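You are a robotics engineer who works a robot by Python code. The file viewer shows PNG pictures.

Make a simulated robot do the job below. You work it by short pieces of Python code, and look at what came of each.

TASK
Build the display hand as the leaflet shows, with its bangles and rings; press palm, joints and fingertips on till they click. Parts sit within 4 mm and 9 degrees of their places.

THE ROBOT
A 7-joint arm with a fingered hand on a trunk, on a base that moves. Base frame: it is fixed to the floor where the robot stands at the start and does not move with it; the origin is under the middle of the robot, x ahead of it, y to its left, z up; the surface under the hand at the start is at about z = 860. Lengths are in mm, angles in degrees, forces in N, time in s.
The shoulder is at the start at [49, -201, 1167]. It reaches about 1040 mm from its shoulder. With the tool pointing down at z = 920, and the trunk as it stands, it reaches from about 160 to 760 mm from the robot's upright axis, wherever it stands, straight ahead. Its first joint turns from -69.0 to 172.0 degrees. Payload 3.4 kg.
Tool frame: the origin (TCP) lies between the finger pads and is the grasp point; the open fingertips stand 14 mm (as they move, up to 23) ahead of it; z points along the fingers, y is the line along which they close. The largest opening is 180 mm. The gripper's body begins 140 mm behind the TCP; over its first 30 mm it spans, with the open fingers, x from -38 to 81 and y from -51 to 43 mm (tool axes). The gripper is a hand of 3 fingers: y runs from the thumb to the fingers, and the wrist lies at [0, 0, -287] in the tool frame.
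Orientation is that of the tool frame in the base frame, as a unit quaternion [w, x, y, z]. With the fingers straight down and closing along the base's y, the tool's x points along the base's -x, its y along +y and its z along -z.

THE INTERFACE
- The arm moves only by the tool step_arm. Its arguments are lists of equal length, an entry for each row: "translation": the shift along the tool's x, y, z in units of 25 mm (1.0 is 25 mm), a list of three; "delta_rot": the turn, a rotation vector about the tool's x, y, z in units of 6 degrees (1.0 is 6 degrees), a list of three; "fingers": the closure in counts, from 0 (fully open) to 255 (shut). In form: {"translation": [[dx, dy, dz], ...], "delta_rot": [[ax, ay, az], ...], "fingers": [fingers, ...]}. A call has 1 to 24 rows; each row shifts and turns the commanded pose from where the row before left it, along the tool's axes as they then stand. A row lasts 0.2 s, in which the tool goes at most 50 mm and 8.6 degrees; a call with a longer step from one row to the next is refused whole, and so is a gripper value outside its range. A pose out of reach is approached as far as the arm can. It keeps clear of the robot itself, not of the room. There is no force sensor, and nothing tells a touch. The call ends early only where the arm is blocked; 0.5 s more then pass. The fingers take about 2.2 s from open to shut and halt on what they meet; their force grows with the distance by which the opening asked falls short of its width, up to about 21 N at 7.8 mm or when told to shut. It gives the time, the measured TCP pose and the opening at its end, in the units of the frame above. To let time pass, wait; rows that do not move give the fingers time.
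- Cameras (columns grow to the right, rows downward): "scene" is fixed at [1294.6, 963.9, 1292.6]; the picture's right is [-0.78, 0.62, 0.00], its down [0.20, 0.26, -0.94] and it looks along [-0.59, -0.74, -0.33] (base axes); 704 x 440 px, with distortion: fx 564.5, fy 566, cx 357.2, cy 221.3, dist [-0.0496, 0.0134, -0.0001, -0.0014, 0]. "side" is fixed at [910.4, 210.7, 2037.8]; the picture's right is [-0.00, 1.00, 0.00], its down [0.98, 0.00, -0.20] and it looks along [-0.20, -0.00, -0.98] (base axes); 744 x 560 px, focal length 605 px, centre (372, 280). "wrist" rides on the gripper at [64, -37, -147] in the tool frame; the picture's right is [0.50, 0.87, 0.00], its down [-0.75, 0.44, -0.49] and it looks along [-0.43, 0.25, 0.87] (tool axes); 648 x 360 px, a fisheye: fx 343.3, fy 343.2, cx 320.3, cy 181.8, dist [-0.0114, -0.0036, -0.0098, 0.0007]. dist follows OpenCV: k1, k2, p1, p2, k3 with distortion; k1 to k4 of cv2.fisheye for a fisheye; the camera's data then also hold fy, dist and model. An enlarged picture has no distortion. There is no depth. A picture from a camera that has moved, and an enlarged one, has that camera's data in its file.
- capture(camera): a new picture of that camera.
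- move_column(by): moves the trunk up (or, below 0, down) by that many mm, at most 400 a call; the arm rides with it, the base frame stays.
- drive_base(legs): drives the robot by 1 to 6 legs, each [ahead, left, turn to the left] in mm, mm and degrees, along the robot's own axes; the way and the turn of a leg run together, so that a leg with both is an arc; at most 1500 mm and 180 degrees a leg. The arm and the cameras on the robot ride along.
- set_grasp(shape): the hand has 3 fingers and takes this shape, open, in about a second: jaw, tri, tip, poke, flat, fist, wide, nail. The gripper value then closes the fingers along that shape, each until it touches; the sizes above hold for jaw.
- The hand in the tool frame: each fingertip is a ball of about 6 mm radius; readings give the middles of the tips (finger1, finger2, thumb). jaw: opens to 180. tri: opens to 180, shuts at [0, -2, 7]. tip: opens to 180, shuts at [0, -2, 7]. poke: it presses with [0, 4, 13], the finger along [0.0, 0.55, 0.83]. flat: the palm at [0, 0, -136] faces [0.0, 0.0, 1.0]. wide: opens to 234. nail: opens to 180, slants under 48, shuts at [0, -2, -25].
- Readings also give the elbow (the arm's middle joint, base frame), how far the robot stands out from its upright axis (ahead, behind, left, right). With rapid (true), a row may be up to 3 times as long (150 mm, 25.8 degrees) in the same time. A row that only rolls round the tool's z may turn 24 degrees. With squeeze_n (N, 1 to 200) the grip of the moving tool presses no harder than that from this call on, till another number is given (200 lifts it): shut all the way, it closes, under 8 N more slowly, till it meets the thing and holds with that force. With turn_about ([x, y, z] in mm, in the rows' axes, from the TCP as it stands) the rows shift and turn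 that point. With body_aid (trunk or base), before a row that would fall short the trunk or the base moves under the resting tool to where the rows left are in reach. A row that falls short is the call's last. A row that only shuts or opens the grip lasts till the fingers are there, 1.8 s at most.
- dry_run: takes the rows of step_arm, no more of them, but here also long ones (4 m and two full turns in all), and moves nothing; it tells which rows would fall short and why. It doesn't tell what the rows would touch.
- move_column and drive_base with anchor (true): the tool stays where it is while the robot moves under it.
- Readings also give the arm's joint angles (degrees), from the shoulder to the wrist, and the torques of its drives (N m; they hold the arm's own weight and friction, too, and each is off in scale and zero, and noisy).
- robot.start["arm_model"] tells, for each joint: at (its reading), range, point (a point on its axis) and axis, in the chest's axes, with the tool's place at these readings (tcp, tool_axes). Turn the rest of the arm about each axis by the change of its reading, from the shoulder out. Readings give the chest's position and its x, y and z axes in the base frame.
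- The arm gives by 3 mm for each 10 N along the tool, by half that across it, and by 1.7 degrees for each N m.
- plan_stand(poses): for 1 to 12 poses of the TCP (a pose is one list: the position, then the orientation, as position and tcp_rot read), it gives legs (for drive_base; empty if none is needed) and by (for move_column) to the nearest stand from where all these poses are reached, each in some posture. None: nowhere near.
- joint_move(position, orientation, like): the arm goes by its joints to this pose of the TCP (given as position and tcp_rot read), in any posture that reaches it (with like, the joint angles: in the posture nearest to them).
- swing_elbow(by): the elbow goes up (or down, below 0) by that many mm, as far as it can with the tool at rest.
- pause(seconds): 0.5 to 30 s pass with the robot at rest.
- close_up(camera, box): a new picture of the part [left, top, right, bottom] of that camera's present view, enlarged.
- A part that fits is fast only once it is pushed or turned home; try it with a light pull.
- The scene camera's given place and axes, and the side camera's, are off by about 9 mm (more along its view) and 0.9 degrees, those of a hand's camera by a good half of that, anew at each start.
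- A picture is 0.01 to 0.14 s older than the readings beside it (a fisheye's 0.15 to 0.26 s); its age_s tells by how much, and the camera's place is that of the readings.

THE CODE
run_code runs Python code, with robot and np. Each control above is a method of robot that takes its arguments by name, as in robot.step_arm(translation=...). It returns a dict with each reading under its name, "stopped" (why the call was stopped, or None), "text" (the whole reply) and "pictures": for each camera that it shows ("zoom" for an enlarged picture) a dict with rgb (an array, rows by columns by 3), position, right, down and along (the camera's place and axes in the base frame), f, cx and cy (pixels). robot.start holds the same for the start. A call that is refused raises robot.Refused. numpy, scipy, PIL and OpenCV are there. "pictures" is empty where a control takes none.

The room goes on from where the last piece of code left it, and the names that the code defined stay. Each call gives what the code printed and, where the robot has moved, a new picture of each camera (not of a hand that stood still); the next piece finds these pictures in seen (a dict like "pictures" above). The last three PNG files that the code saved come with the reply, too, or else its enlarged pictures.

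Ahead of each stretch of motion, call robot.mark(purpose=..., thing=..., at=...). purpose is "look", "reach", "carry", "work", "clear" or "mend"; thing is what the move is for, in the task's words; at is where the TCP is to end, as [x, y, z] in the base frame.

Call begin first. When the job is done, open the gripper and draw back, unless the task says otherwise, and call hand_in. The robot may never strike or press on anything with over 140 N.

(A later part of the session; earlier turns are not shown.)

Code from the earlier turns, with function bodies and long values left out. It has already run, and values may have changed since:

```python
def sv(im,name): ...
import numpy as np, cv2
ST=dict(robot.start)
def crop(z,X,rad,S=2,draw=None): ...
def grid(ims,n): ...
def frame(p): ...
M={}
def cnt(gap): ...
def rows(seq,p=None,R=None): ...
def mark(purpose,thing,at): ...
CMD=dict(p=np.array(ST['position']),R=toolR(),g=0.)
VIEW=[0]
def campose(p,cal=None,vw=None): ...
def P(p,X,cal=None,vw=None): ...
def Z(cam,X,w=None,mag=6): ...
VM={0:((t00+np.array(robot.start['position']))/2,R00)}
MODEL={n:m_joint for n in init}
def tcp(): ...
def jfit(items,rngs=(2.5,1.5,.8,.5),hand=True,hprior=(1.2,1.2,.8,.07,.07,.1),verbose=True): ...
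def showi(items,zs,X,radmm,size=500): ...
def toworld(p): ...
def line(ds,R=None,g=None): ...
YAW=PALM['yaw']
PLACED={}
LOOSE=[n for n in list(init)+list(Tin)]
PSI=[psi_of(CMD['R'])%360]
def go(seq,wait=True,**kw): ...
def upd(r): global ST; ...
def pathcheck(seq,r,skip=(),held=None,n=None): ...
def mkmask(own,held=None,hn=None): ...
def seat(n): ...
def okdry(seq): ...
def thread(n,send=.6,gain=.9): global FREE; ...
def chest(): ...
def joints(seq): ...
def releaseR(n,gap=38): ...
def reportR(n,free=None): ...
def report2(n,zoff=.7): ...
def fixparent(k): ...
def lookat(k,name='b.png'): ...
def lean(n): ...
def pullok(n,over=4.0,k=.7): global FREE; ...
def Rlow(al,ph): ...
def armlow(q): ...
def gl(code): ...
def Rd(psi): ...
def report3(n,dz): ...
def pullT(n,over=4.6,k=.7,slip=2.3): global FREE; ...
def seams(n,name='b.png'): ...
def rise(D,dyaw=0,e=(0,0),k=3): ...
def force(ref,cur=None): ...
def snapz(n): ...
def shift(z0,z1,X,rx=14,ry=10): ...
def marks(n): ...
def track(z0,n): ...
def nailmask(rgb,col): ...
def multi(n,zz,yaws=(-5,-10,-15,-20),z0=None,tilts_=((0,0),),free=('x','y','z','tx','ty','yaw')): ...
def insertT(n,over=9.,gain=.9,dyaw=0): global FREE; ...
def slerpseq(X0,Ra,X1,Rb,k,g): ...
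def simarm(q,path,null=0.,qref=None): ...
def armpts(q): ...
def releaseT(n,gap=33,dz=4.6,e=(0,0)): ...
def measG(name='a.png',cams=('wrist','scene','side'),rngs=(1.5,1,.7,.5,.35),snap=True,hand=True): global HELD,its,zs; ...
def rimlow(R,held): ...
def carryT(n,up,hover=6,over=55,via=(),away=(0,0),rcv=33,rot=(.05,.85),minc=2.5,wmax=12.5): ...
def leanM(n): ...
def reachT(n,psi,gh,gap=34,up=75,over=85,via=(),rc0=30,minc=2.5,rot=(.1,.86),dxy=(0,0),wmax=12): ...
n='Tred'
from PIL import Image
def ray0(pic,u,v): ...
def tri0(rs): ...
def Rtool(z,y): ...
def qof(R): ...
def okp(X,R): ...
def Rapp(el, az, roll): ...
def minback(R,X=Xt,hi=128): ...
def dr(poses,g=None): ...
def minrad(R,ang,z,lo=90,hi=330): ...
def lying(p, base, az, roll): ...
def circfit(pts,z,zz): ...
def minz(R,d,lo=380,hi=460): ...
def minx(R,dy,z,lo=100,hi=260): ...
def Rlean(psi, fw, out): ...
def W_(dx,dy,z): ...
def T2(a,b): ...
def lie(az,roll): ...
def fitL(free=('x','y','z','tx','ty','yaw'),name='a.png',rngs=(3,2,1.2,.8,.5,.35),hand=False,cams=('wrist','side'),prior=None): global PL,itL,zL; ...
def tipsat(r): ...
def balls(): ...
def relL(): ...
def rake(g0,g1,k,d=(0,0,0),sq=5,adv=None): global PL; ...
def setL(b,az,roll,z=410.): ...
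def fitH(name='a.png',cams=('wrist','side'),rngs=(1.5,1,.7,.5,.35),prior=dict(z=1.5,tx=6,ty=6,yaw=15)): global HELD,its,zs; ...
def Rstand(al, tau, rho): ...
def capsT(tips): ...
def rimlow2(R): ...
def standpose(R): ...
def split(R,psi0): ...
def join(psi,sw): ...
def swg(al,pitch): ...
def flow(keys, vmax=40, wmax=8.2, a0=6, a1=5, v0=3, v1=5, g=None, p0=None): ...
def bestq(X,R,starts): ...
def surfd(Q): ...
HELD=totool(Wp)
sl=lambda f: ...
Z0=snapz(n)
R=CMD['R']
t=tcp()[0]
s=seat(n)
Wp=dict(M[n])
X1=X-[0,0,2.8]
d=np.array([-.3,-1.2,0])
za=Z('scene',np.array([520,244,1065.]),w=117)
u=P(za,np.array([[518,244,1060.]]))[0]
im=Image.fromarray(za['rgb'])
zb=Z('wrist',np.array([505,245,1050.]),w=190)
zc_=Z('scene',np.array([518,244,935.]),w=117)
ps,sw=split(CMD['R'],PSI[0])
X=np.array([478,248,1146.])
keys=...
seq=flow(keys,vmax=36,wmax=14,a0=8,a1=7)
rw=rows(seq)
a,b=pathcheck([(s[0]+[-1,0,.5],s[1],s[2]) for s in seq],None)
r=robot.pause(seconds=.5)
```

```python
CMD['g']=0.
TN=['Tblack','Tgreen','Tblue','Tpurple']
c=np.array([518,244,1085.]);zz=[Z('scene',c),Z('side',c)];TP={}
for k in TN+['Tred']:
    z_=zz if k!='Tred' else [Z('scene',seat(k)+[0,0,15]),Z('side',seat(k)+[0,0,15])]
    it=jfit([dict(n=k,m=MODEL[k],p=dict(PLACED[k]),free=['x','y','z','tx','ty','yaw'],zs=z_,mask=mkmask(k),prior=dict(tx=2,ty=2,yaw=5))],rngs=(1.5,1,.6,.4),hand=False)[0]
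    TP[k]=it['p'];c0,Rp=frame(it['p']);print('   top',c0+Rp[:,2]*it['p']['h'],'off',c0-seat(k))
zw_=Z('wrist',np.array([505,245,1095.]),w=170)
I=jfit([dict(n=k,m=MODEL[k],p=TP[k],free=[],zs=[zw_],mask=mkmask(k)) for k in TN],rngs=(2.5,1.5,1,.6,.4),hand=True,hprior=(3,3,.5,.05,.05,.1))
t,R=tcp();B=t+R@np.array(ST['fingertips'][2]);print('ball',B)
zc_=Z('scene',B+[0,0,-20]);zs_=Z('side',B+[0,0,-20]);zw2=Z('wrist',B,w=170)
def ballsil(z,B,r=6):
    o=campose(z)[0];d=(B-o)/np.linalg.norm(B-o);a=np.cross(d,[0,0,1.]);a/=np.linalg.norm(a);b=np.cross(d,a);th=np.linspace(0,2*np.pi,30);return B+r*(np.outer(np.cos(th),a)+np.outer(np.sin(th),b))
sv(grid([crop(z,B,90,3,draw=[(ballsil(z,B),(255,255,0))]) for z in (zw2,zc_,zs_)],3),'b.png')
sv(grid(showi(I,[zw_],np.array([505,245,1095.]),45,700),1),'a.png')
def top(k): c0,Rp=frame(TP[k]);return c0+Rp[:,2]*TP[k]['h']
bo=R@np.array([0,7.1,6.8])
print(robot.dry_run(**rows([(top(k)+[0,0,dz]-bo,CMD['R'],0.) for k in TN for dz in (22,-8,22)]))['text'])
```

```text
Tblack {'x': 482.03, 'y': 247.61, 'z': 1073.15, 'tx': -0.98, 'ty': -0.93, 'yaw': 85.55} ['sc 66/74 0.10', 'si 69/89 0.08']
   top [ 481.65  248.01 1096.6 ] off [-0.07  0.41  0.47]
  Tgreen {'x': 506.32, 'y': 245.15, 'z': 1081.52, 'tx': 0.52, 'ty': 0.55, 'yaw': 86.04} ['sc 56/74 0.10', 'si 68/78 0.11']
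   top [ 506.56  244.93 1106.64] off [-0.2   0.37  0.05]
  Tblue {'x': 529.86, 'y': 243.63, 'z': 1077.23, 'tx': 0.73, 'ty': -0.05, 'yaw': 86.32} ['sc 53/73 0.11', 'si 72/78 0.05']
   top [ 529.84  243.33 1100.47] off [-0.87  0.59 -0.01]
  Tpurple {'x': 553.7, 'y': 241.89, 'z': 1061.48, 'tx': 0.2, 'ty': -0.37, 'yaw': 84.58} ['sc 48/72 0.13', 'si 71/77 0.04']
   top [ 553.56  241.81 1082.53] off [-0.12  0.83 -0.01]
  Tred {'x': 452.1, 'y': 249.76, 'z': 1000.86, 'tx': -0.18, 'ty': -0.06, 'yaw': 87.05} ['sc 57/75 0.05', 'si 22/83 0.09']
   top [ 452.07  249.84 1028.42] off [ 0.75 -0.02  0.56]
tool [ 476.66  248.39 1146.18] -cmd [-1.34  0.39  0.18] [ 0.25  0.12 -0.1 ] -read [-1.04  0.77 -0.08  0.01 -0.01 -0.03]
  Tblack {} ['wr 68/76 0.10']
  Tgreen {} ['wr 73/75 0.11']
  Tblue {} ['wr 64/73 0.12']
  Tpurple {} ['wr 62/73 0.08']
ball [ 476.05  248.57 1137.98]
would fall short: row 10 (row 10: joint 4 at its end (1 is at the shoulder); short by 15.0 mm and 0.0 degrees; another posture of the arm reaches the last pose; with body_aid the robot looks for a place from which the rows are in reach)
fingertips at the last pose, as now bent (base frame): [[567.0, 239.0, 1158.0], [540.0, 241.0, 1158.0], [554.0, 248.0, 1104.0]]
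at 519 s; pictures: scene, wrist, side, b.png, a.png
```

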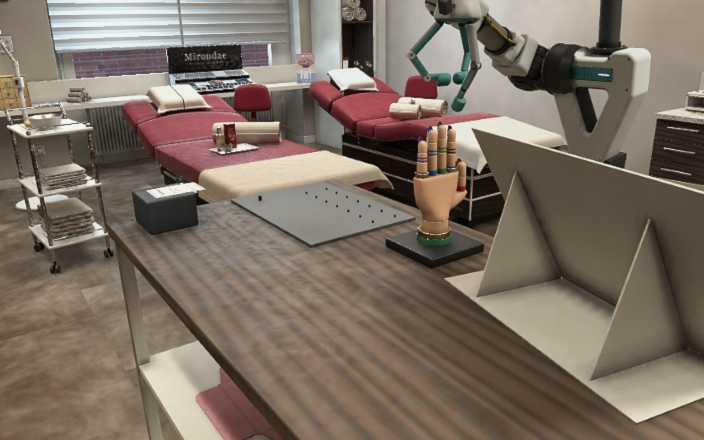

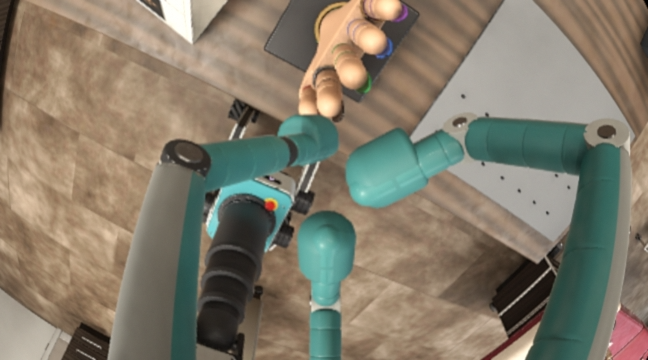

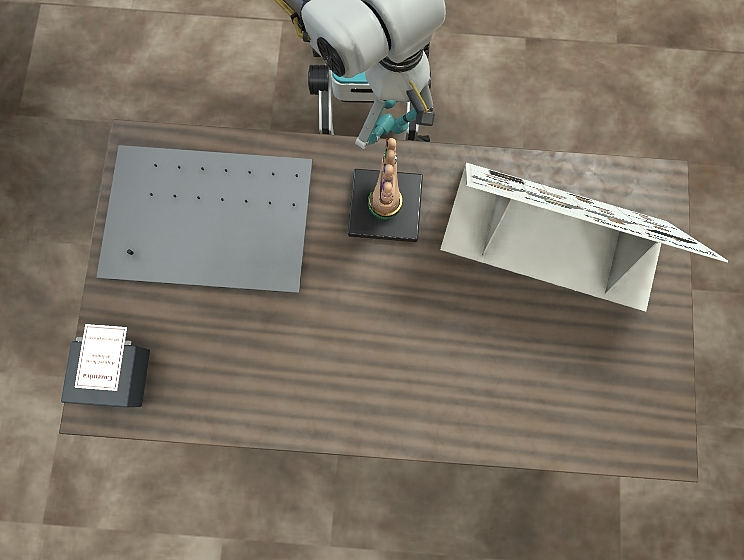

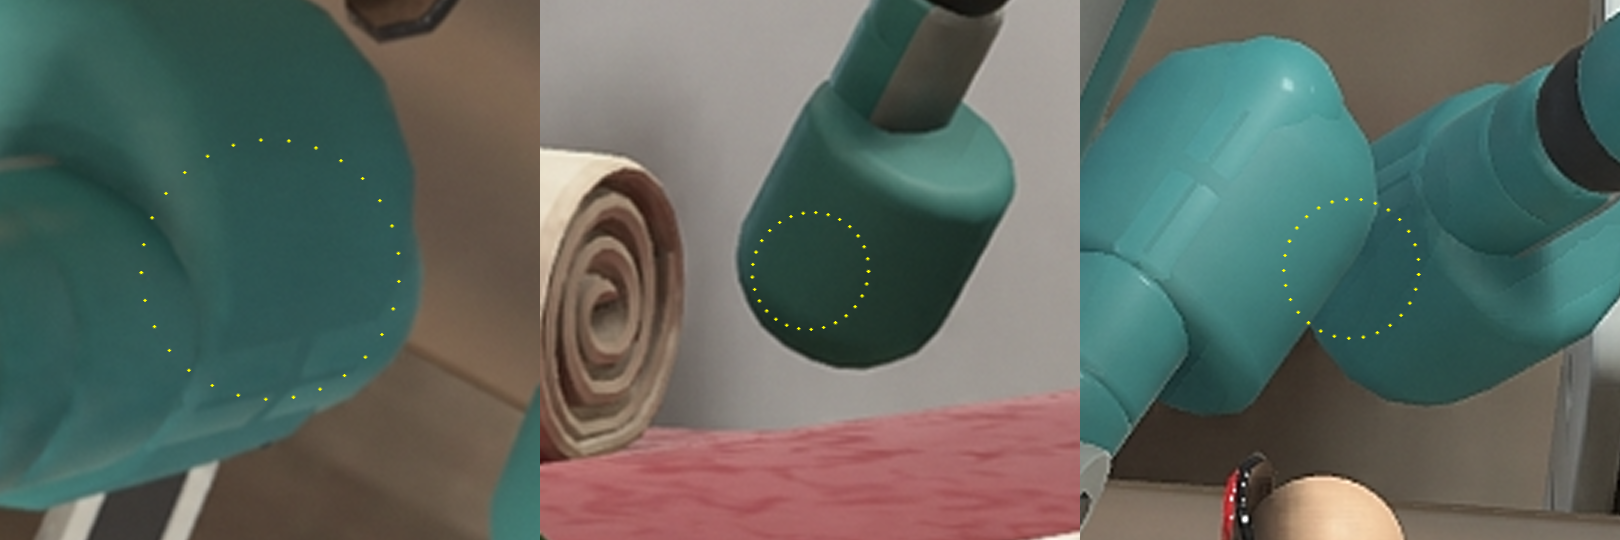

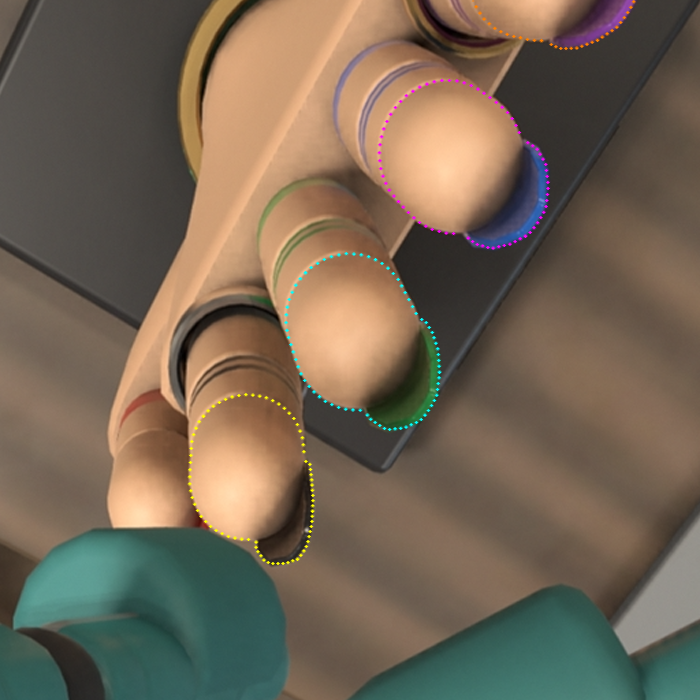

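```python
print(ST['fingertips'])
mark('reach','black fingertip',tcp()[0]);r=robot.drive_base(legs=[[150,0,0]],anchor=True);print(r['text'][:420]);r=robot.pause(seconds=.5);upd(r)
r=robot.dry_run(**rows(line([[0,0,0]])));F=np.array(r['fingertips at the last pose, as now bent (base frame)']);print('planner cmd - my cmd',(F-np.array(ST['fingertips'])@CMD['R'].T).mean(0)-CMD['p'],ST['fingertips'])
def handfix(ks=TN,c=None):
    c=np.mean([top(k) for k in ks],0) if c is None else c;zw_=Z('wrist',c,w=170)
    I=jfit([dict(n=k,m=MODEL[k],p=TP[k],free=[],zs=[zw_],mask=mkmask(k)) for k in ks],rngs=(3.5,2.5,1.5,1,.6,.4),hand=True,hprior=(3,3,.5,.05,.05,.1))
    t,R=tcp();B=t+R@np.array(ST['fingertips'][2],float);sv(grid(showi(I,[zw_],c,45,600),1),'a.png');return B
print('ball',handfix())
```

```text
[[13.1, 7.7, -45.7], [-13.6, 8.0, -45.9], [-0.6, -0.1, 8.2]]
t: 522.8
position: [477.2, 248.5, 1146.2]
tcp_rot: [-0.002, 0.999, -0.034, 0.001]
finger_gap: 0.2
shape: poke
fingertips: [[13.1, 7.7, -45.7], [-13.6, 8.0, -45.9], [-0.6, -0.1, 8.2]]
joint angles: [130.5, 17.0, -99.3, 80.2, -57.6, 96.9, -23.8]
joint torques: [21.98, -0.09, 7.25, -4.59, 0.63, 0.27, -0.01]
elbow: [344.5, -75.8, 1375.7]
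trunk travel left (down, up): [-272.0, 270.0]
robot x, y, heading: [-14.5, 207.0, -0
t 523.3 pos [ 477.69  247.68 1146.78] err [-0.31 -0.32  0.78] [ 0.34  0.04 -0.19] gap 0.2 q [130  17 -99  80 -58  97 -24] tq [21.58, -0.42, 7.21]
planner cmd - my cmd [-0.27 -0.17  1.2 ] [[13.1, 7.7, -45.7], [-13.6, 8.0, -45.9], [-0.6, -0.1, 8.2]]
tool [ 476.35  248.2  1146.48] -cmd [-1.65  0.2   0.48] [ 0.35  0.04 -0.16] -read [-1.34  0.53 -0.29  0.01  0.    0.03]
  Tblack {} ['wr 68/76 0.10']
  Tgreen {} ['wr 70/75 0.12']
  Tblue {} ['wr 64/73 0.13']
  Tpurple {} ['wr 62/73 0.07']
ball [ 475.75  248.4  1138.29]
at 523 s; pictures: scene, wrist, side, a.png
```

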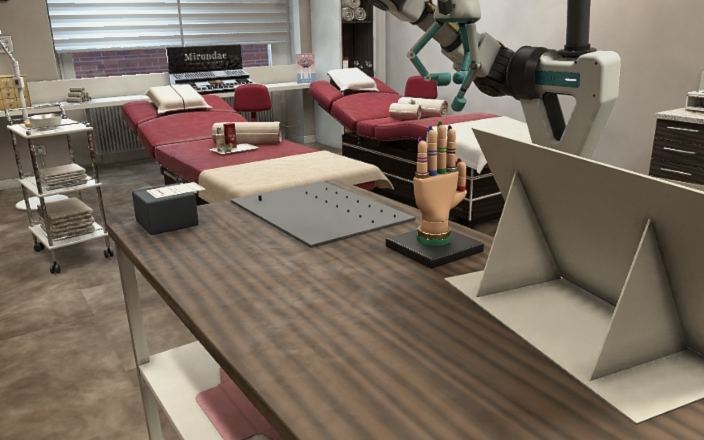

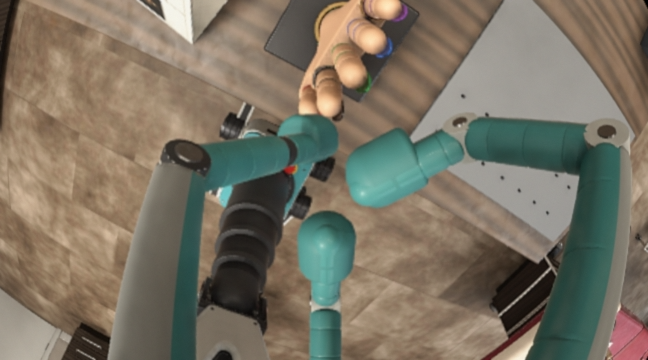

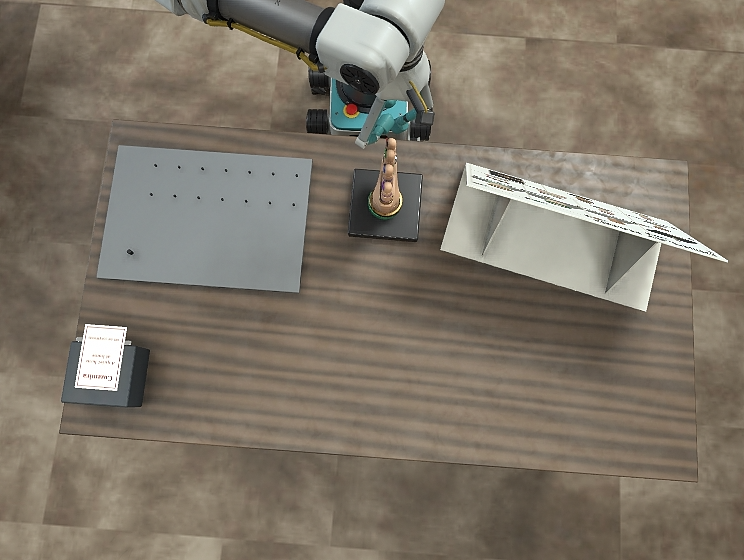

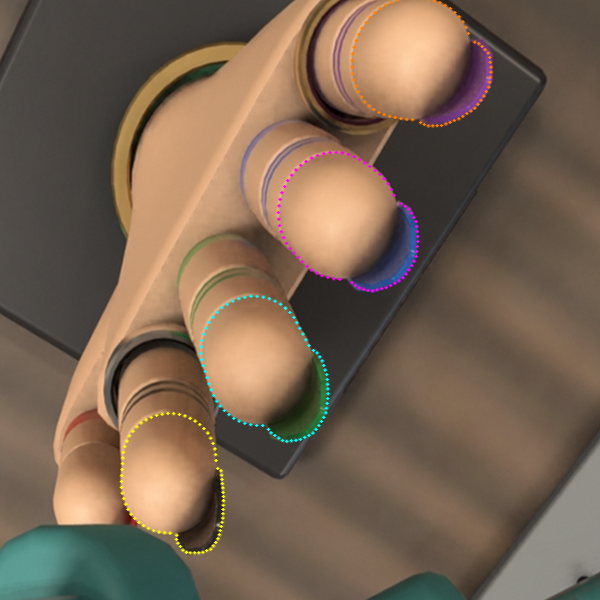

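```python
BT=np.array([-.3,0,7.8])
def ballnow(): t,R=tcp();return t+R@BT
def overtip(k,first=False,dy=.8,gap=3.):
    B=ballnow();G=top(k)+[0,dy,6+gap];return CMD['p']+(G-B)
k='Tblack';X=overtip(k);ps,sw=split(CMD['R'],176)
seq=flow([(X+[-.5,0,16],ps,sw),(X,ps,sw)],vmax=20,a0=6,a1=3.5);okdry(seq);print(len(seq))
mark('reach','black fingertip',X);go(seq)
handfix();print('ball - crown',ballnow()-top(k));FREEQ=list(ST['joint torques']);FREE=VM[VIEW[0]][0][2]-CMD['p'][2]
Zp0=Z('scene',np.array([520,244,1065.]),w=117)
def view(k,name='b.png'):
    B=ballnow();zz=[Z('wrist',B,w=150),Z('scene',B),Z('side',B)]
    sv(grid([crop(z,top(k),r_,S_,draw=[(ballsil(z,B),(255,255,0))]) for z,r_,S_ in zip(zz,(240,90,90),(1.125,3,3))],3),name)
view(k)
```

```text
5
t 525.1 pos [ 483.14  248.55 1115.15] err [-0.46  0.02  2.24] [0.35 0.   0.04] gap 0.2 q [ 128   17 -100   82  -60   94  -23] tq [22.16, 0.13, 7.51]
tool [ 481.77  249.25 1114.38] -cmd [-1.83  0.71  1.46] [ 0.34  0.01 -0.03] -read [-1.37  0.69 -0.78 -0.01  0.01 -0.07]
  Tblack {} ['wr 42/77 0.12']
  Tgreen {} ['wr 61/76 0.07']
  Tblue {} ['wr 70/74 0.10']
  Tpurple {} ['wr 56/74 0.13']
ball - crown [-0.18  1.31  9.97]
at 525 s; pictures: scene, wrist, side, a.png, b.png
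```

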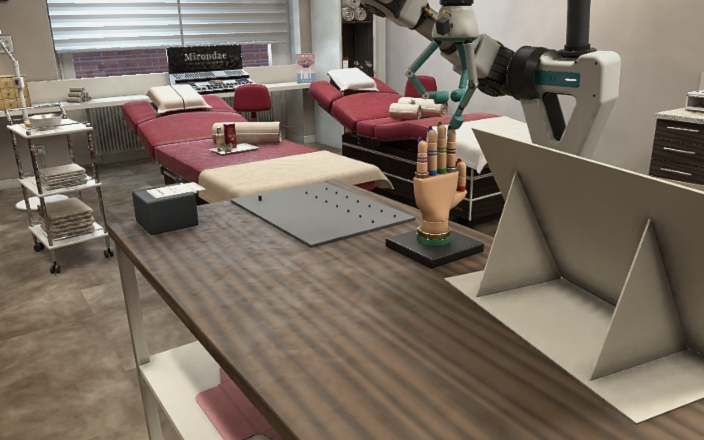

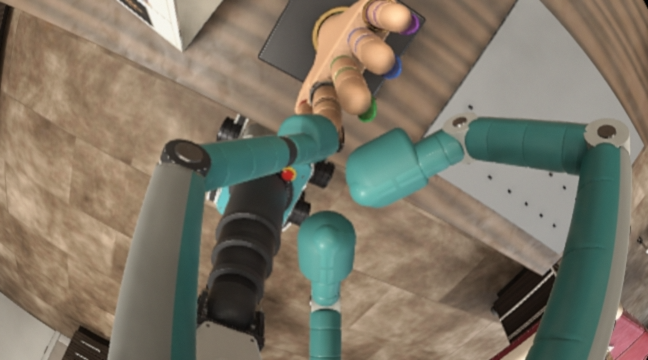

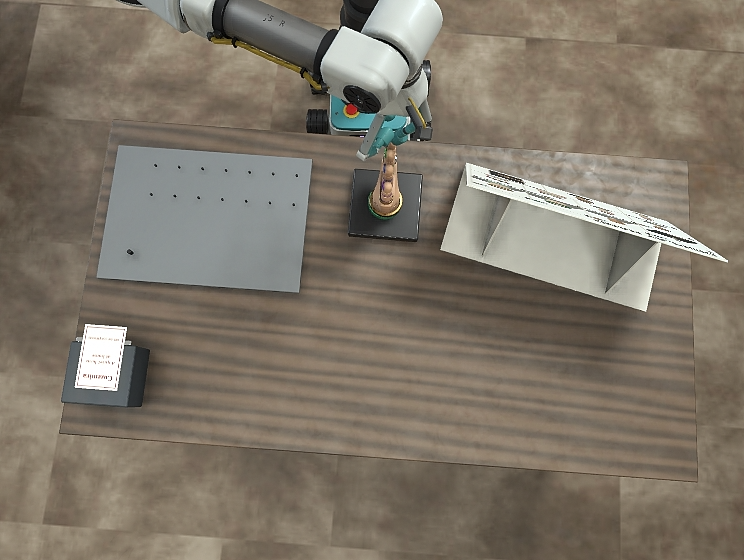

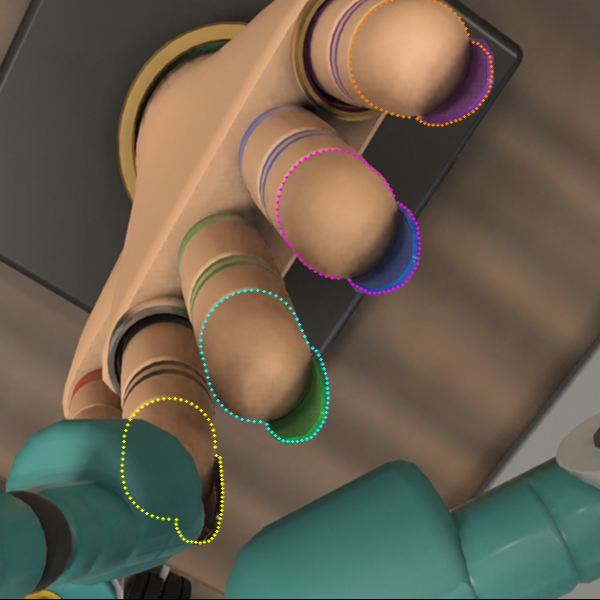

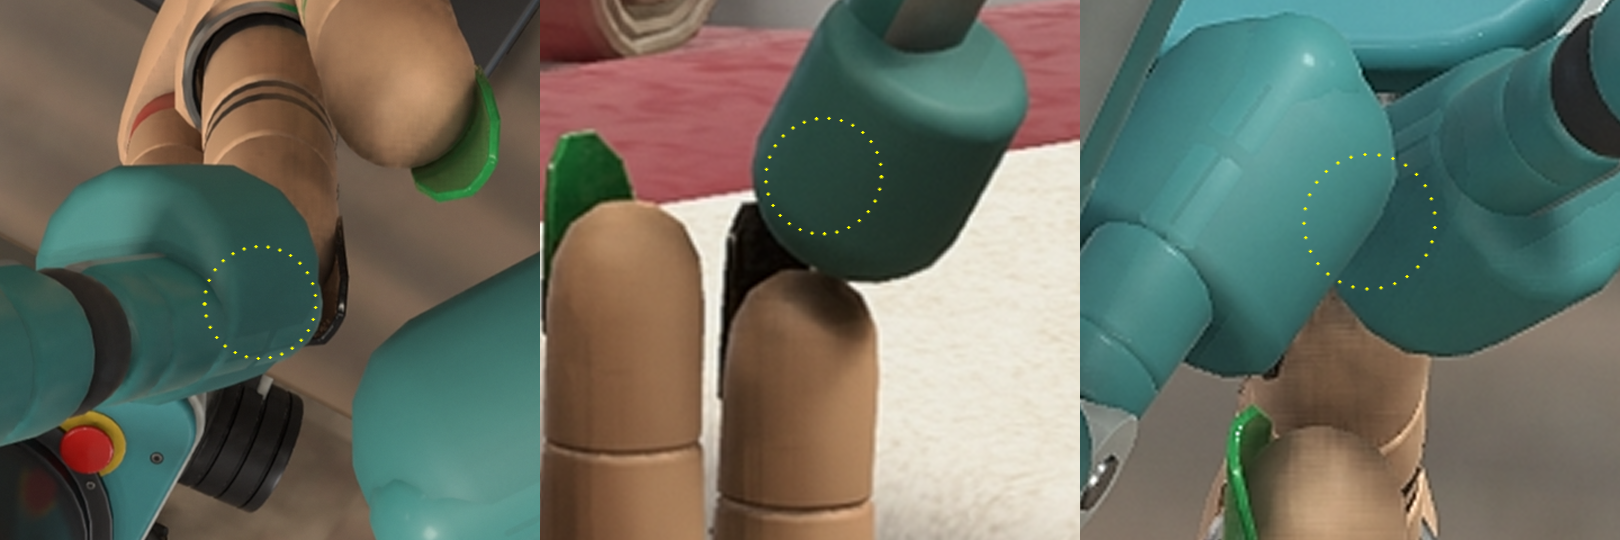

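```python
def mk(k):
    c=k[1:];d={'T':top(k)+[0,-8,2]}
    for j,h in(('M',6),('P',10.5)):
        c0,Rp=frame(PLACED[j+c]);d[j]=c0+[7,6,h]
    return d
def status(k,Za):
    Zb=Z('scene',np.array([520,244,1065.]),w=117);m=mk(k);m['T']=frame(TP[k])[0]+[0,0,1]
    print({j:shift(Za,Zb,X,*((26,10) if j=='T' else (8,10))).tolist() for j,X in m.items()},'force',force(FREEQ),'gives',round(VM[VIEW[0]][0][2]-CMD['p'][2]-FREE,2),ST['fingertips'][2]);return Zb
mark('work','black fingertip',tcp()[0]-[0,0,6]);go(line([[0,-.3,-z] for z in (2,4,6,8,10)]))
status(k,Zp0);handfix();print('ball - crown',ballnow()-top(k));view(k)
```

```text
t 527.1 pos [ 482.75  249.35 1110.03] err [-0.85  1.12  7.11] [ 0.52 -0.13 -0.01] gap 0.2 q [ 128   18 -100   83  -60   94  -23] tq [17.01, -1.87, 3.29]
{'T': [0.16, -0.17, 0.99], 'M': [-0.24, 0.0, 1.0], 'P': [-0.16, 0.0, 1.0]} force [ -0.1   0.2 -12. ] gives 4.88 [0.5, 1.1, 7.5]
tool [ 481.28  250.09 1109.22] -cmd [-2.32  1.86  6.3 ] [ 0.52 -0.11 -0.05] -read [-1.47  0.74 -0.81 -0.    0.02 -0.04]
  Tblack {} ['wr 32/77 0.08']
  Tgreen {} ['wr 65/76 0.08']
  Tblue {} ['wr 66/74 0.10']
  Tpurple {} ['wr 60/74 0.11']
ball - crown [-0.65  2.18  4.81]
at 527 s; pictures: scene, wrist, side, a.png, b.png
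```

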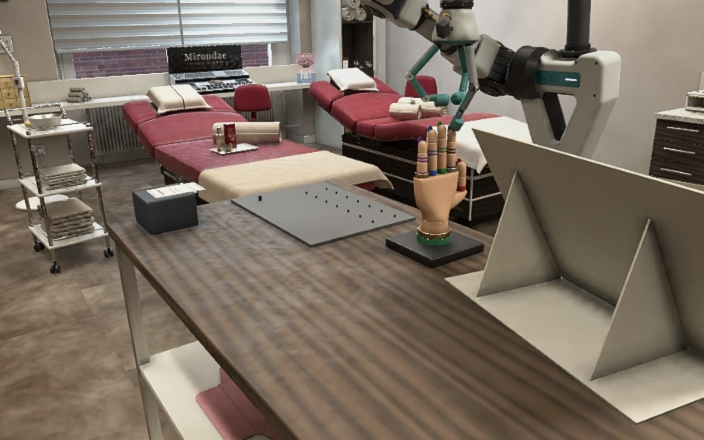

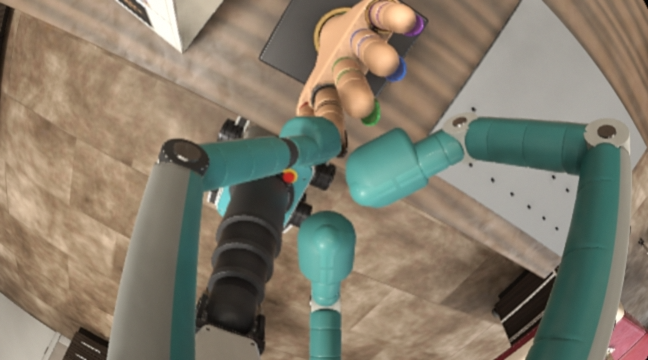

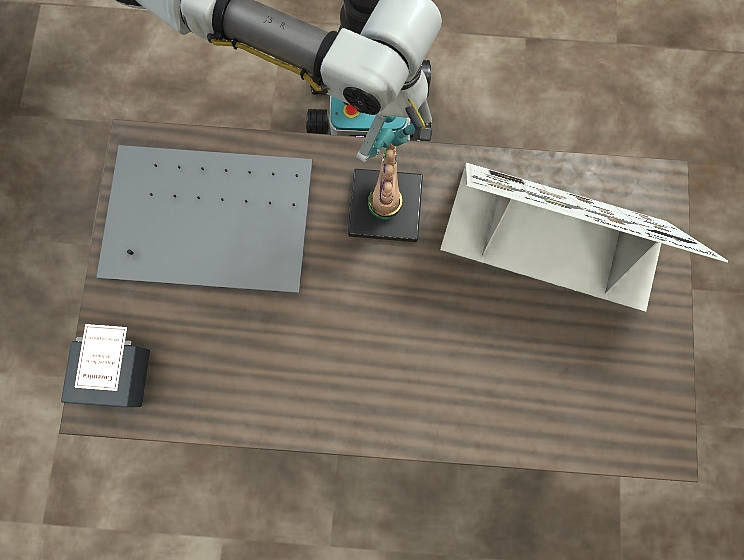

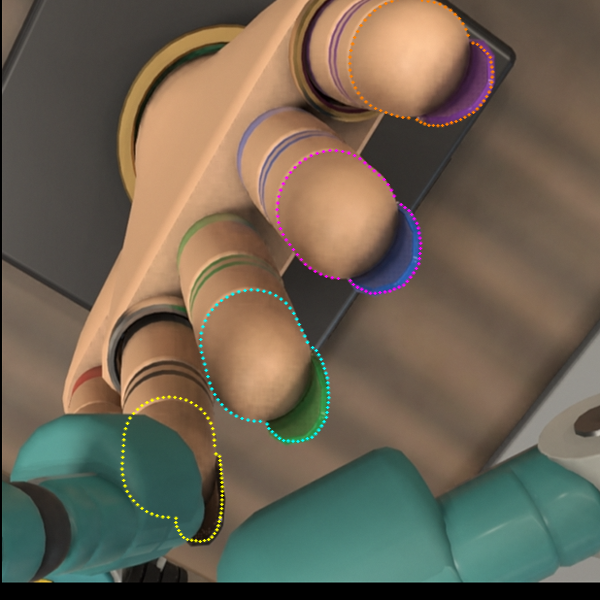

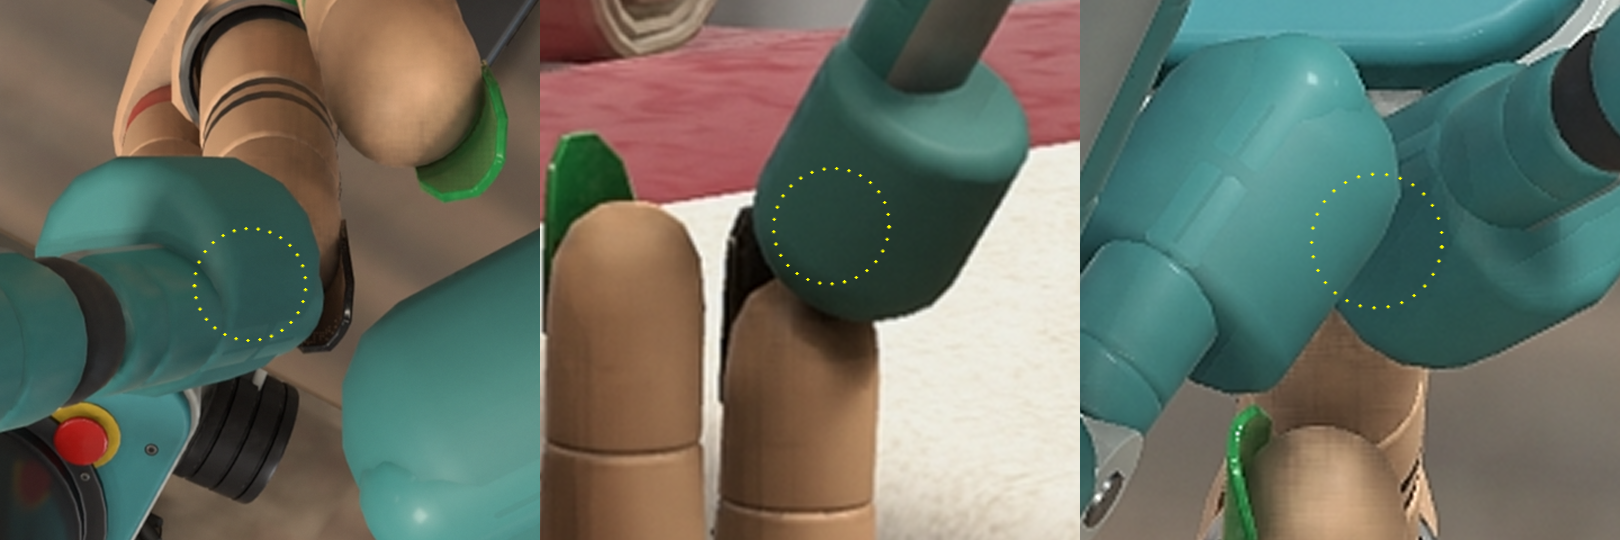

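```python
import inspect
mark('work','black fingertip and joints: press home',(CMD['p']+[0,-.6,-4.5]).round(1).tolist())
go(line([[0,-.4,-2],[0,-.6,-3.5],[0,-.6,-4.5]]))
Zb=status(k,Zp0);view(k)
```

```text
t 528.5 pos [ 482.91  247.89 1109.37] err [-0.69  0.25 10.95] [ 0.73 -0.14 -0.04] gap 0.2 q [ 127   18 -100   83  -60   93  -23] tq [13.12, -2.75, 0.54]
{'T': [0.0, -0.34, 0.98], 'M': [0.81, -0.25, 0.99], 'P': [-0.24, 0.0, 1.0]} force [ -0.   -0.  -20.3] gives 8.71 [0.5, 1.1, 7.5]
at 529 s; pictures: scene, wrist, side, b.png
```

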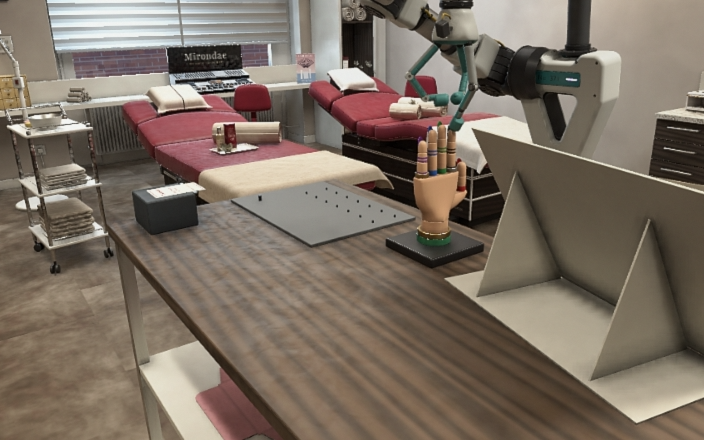

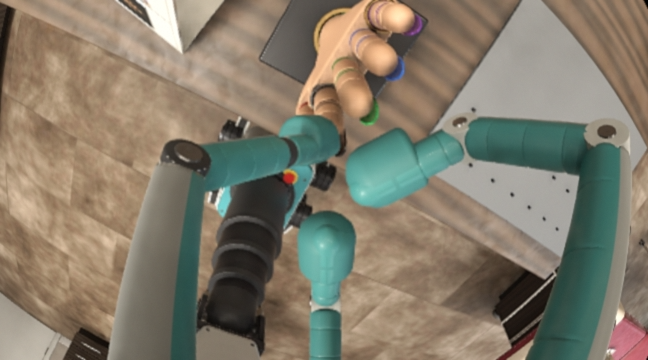

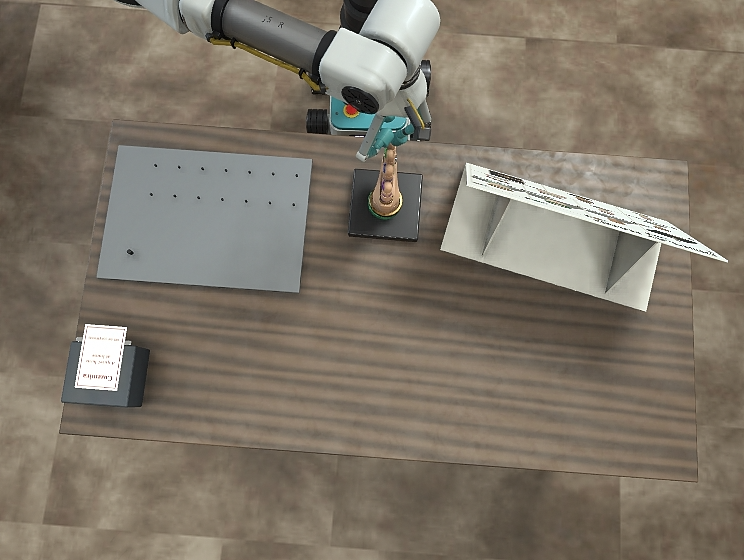

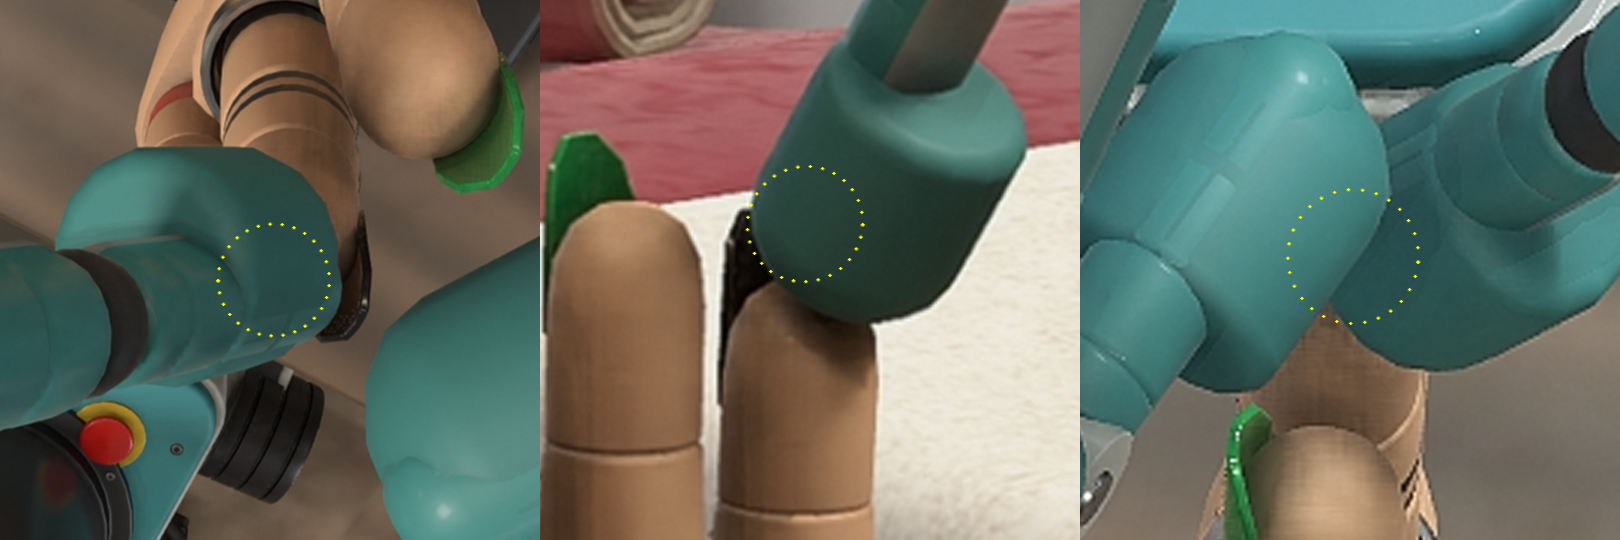

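```python
print(ST['fingertips']);ps,sw=split(CMD['R'],176);print(ps,sw)
k='Tgreen';G=top(k)+[0,.4,10]-np.array([-2.1,.7,-6.3]);print(G)
p=CMD['p'].copy()
seq=flow([(np.r_[p[0],p[1]+.5,1112],ps,sw),(np.r_[p[0]+2,p[1]+1,1126],ps,sw),(np.r_[495,247.5,1131],ps,sw),(G+[-2,.6,5],ps,sw),(G,ps,sw)],vmax=14)
print(len(seq));print(np.array([s[0] for s in seq]).round(1))
mark('reach','green fingertip',G.round(1).tolist())
go(seq)
print(ST['fingertips'],ST['position'])
B=handfix();print(B,ballnow(),top(k),overtip(k,dy=.4,gap=4)-CMD['p']);view(k)
```

```text
[[13.1, 7.7, -45.7], [-13.6, 8.0, -45.9], [0.5, 1.1, 7.5]]
176.0 [0. 0.]
[ 508.66  244.63 1122.94]
6
[[ 483.6  247.8 1104. ]
 [ 483.7  248.3 1115. ]
 [ 486.9  248.5 1127.7]
 [ 499.   246.8 1130.6]
 [ 507.2  245.1 1127.3]
 [ 508.7  244.6 1122.9]]
t 530.7 pos [ 507.78  244.49 1125.1 ] err [-0.88 -0.13  2.16] [ 0.19  0.18 -0.12] gap 0.2 q [ 127   16 -100   77  -60   96  -27] tq [23.18, 0.04, 7.19]
[[13.1, 7.7, -45.7], [-13.6, 8.0, -45.9], [-0.2, -0.2, 7.1]] [507.6, 245.0, 1124.8]
tool [ 506.76  245.26 1124.57] -cmd [-1.9   0.64  1.63] [ 0.2   0.19 -0.12] -read [-1.02  0.77 -0.53  0.01  0.01  0.  ]
  Tblack {} ['wr 9/78 0.27']
  Tgreen {} ['wr 42/76 0.08']
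  Tblue {} ['wr 68/76 0.07']
  Tpurple {} ['wr 60/73 0.11']
[ 506.55  245.5  1117.47] [ 506.43  245.31 1116.77] [ 506.56  244.93 1106.64] [ 0.12  0.01 -0.13]
at 531 s; pictures: scene, wrist, side, a.png, b.png
```

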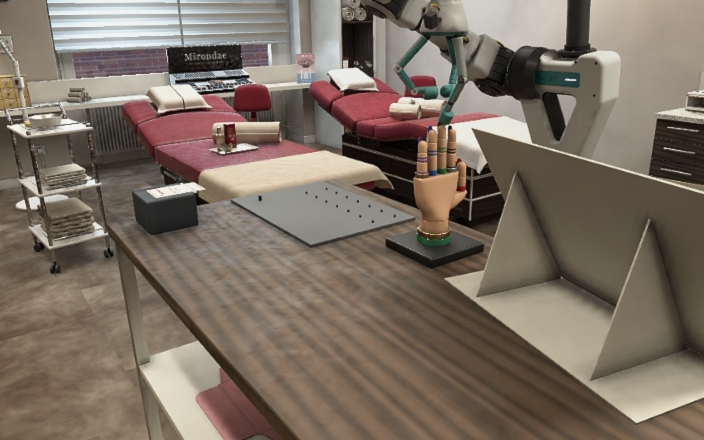

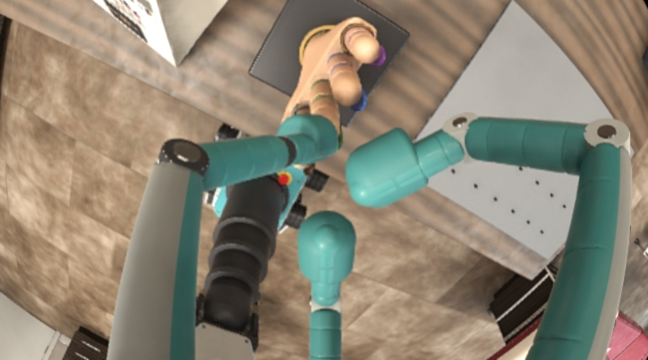

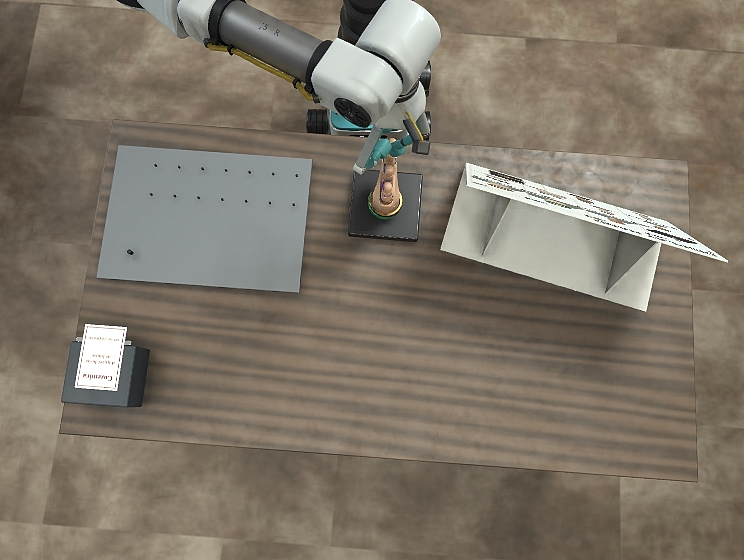

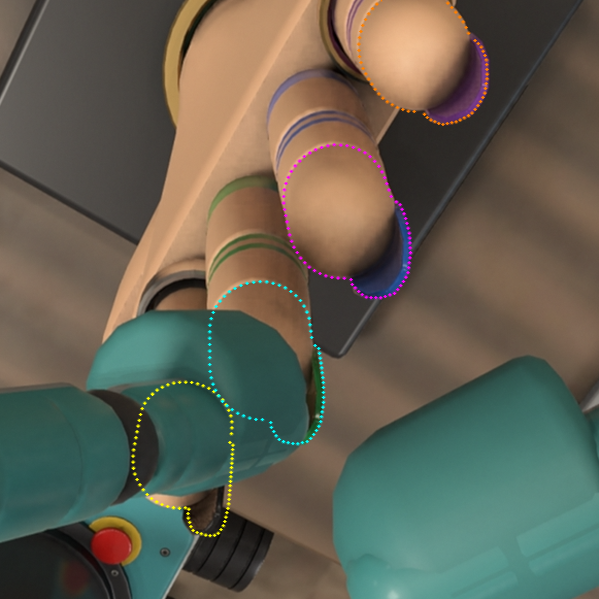

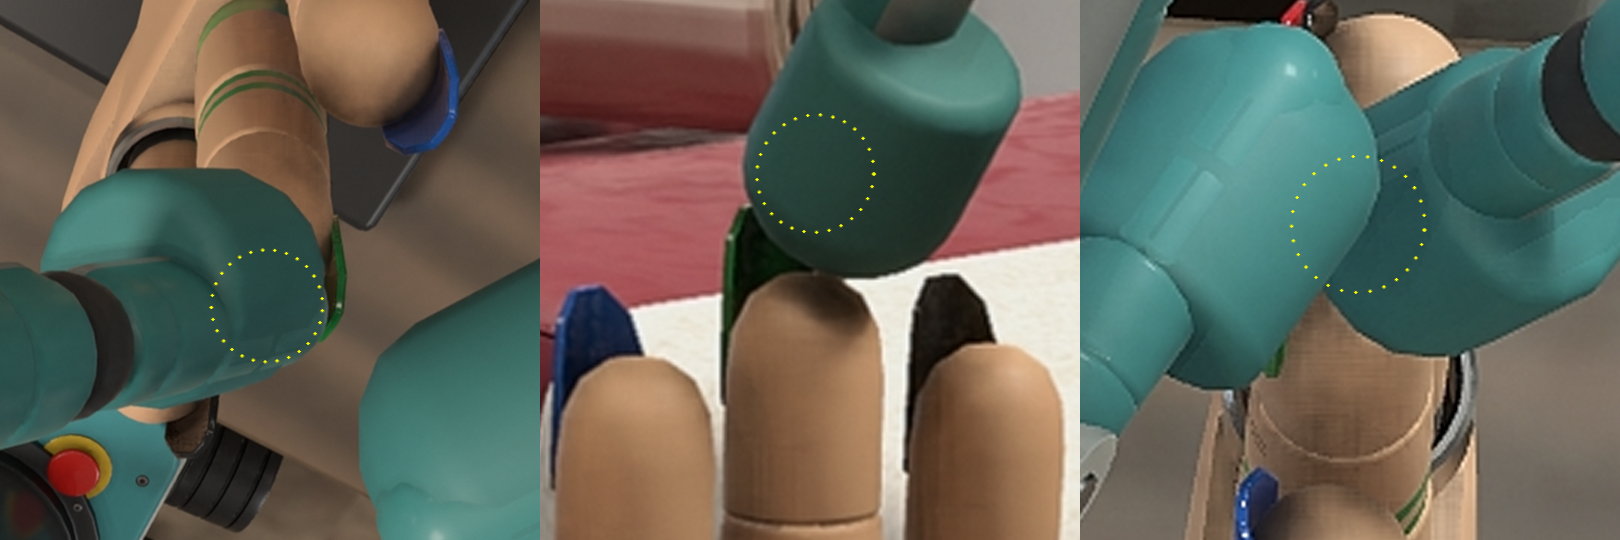

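```python
FREEQ=list(ST['joint torques']);FREE=VM[VIEW[0]][0][2]-CMD['p'][2];Zp0=Z('scene',np.array([520,244,1065.]),w=117)
D=[[0,0,-3],[0,0,-6],[0,-.1,-8.5],[0,-.3,-11],[0,-.5,-13],[0,-.6,-14.5]]
mark('work','green fingertip and joints: press home',(CMD['p']+D[-1]).round(1).tolist())
go(line(D))
Zb=status(k,Zp0);view(k)
```

```text
t 532.9 pos [ 506.69  245.13 1119.74] err [-1.97  1.11 11.31] [ 0.64 -0.23 -0.14] gap 0.2 q [ 127   17 -101   77  -60   95  -27] tq [12.15, -2.86, -0.46]
{'T': [0.72, -0.08, 0.98], 'M': [0.96, 0.0, 0.99], 'P': [0.0, 0.0, 1.0]} force [  0.1  -0.1 -22.9] gives 9.14 [0.1, 1.1, 7.3]
at 533 s; pictures: scene, wrist, side, b.png
```

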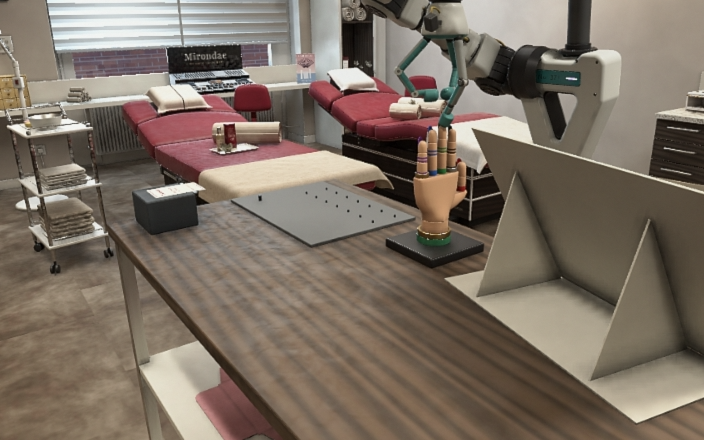

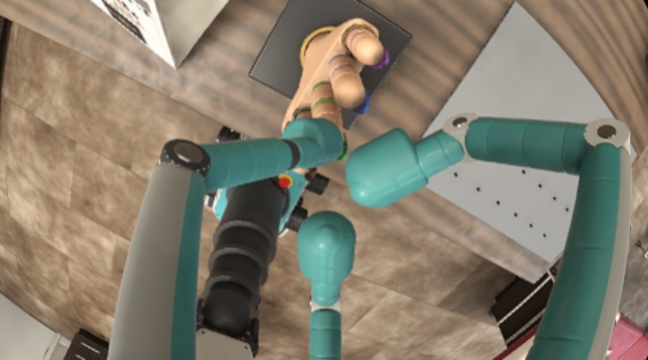

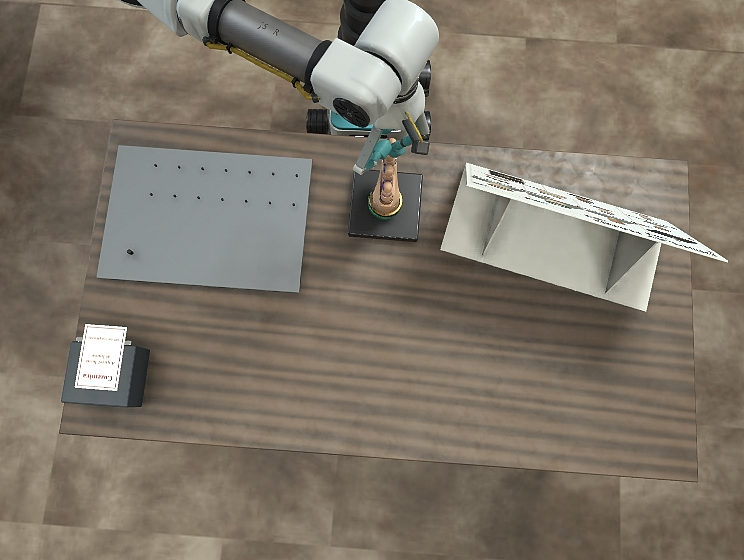

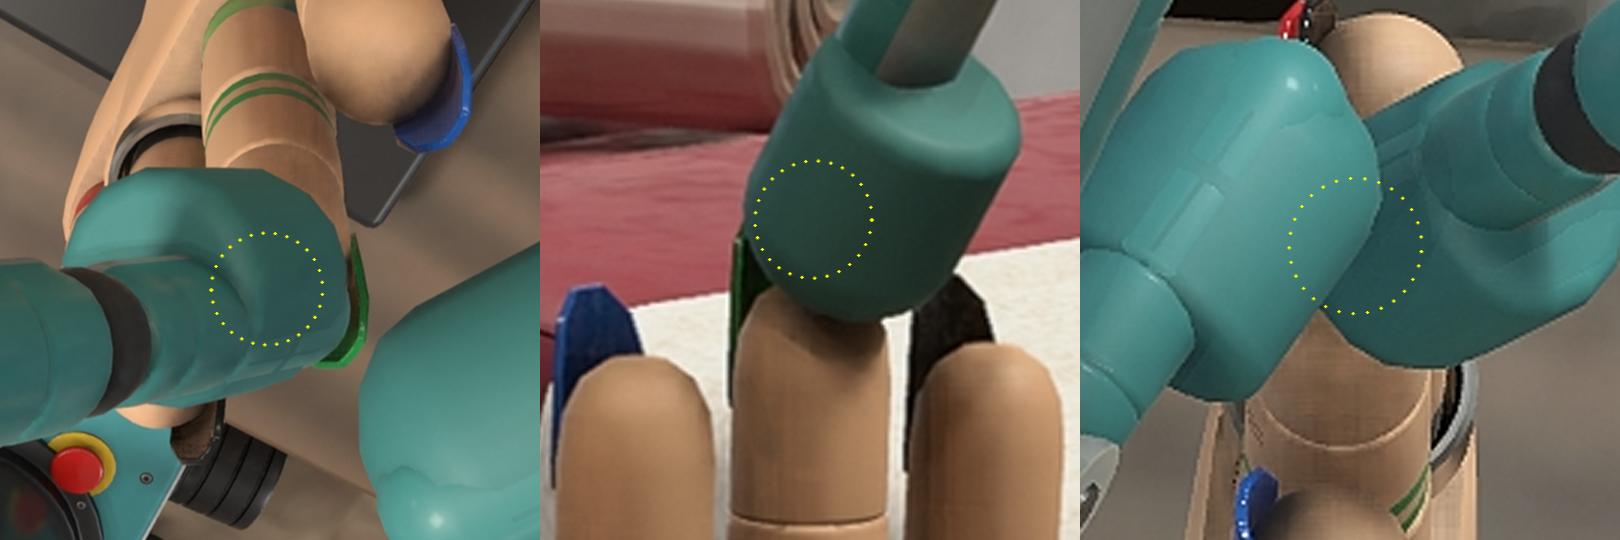

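```python
k='Tblue';G=top(k)+[0,.4,10]-np.array([-2.1,.7,-6.3])+[.5,0,0];print(G)
p=CMD['p'].copy()
seq=flow([(np.r_[p[0],p[1]+.5,1118],ps,sw),(np.r_[p[0]+2,p[1]+1,1127],ps,sw),(np.r_[520,245,1130],ps,sw),(G+[-1,.5,6],ps,sw),(G,ps,sw)],vmax=14)
print(np.array([s[0] for s in seq]).round(1))
mark('reach','blue fingertip',G.round(1).tolist())
go(seq)
B=handfix();print(B,ballnow(),top(k),overtip(k,dy=.4,gap=4)-CMD['p']);view(k)
Zb=status('Tgreen',Zp0)
```

```text
[ 532.44  243.03 1116.77]
[[ 508.7  244.3 1113.3]
 [ 509.1  244.8 1122.5]
 [ 517.3  245.  1129.7]
 [ 527.8  244.3 1126.9]
 [ 532.   243.3 1120.7]
 [ 532.4  243.  1116.8]]
t 534.9 pos [ 532.58  242.95 1118.91] err [ 0.14 -0.08  2.14] [ 0.31  0.08 -0.03] gap 0.2 q [ 126   15 -101   72  -61   96  -30] tq [23.71, -0.06, 7.35]
tool [ 530.9   243.55 1118.11] -cmd [-1.53  0.52  1.34] [0.31 0.08 0.1 ] -read [-1.67  0.6  -0.8   0.   -0.    0.13]
  Tblack {} ['wr 34/79 0.19']
  Tgreen {} ['wr 8/79 0.17']
  Tblue {} ['wr 42/76 0.10']
  Tpurple {} ['wr 70/75 0.10']
[ 530.62  244.   1111.01] [ 530.59  243.61 1110.31] [ 529.84  243.33 1100.47] [-0.76  0.12  0.16]
{'T': [2.08, -0.5, 0.96], 'M': [2.95, -0.42, 0.99], 'P': [0.08, -0.17, 0.99]} force [-0.3 -0.   0.7] gives -0.02 [-0.3, -0.4, 7.1]
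at 535 s; pictures: scene, wrist, side, a.png, b.png
```

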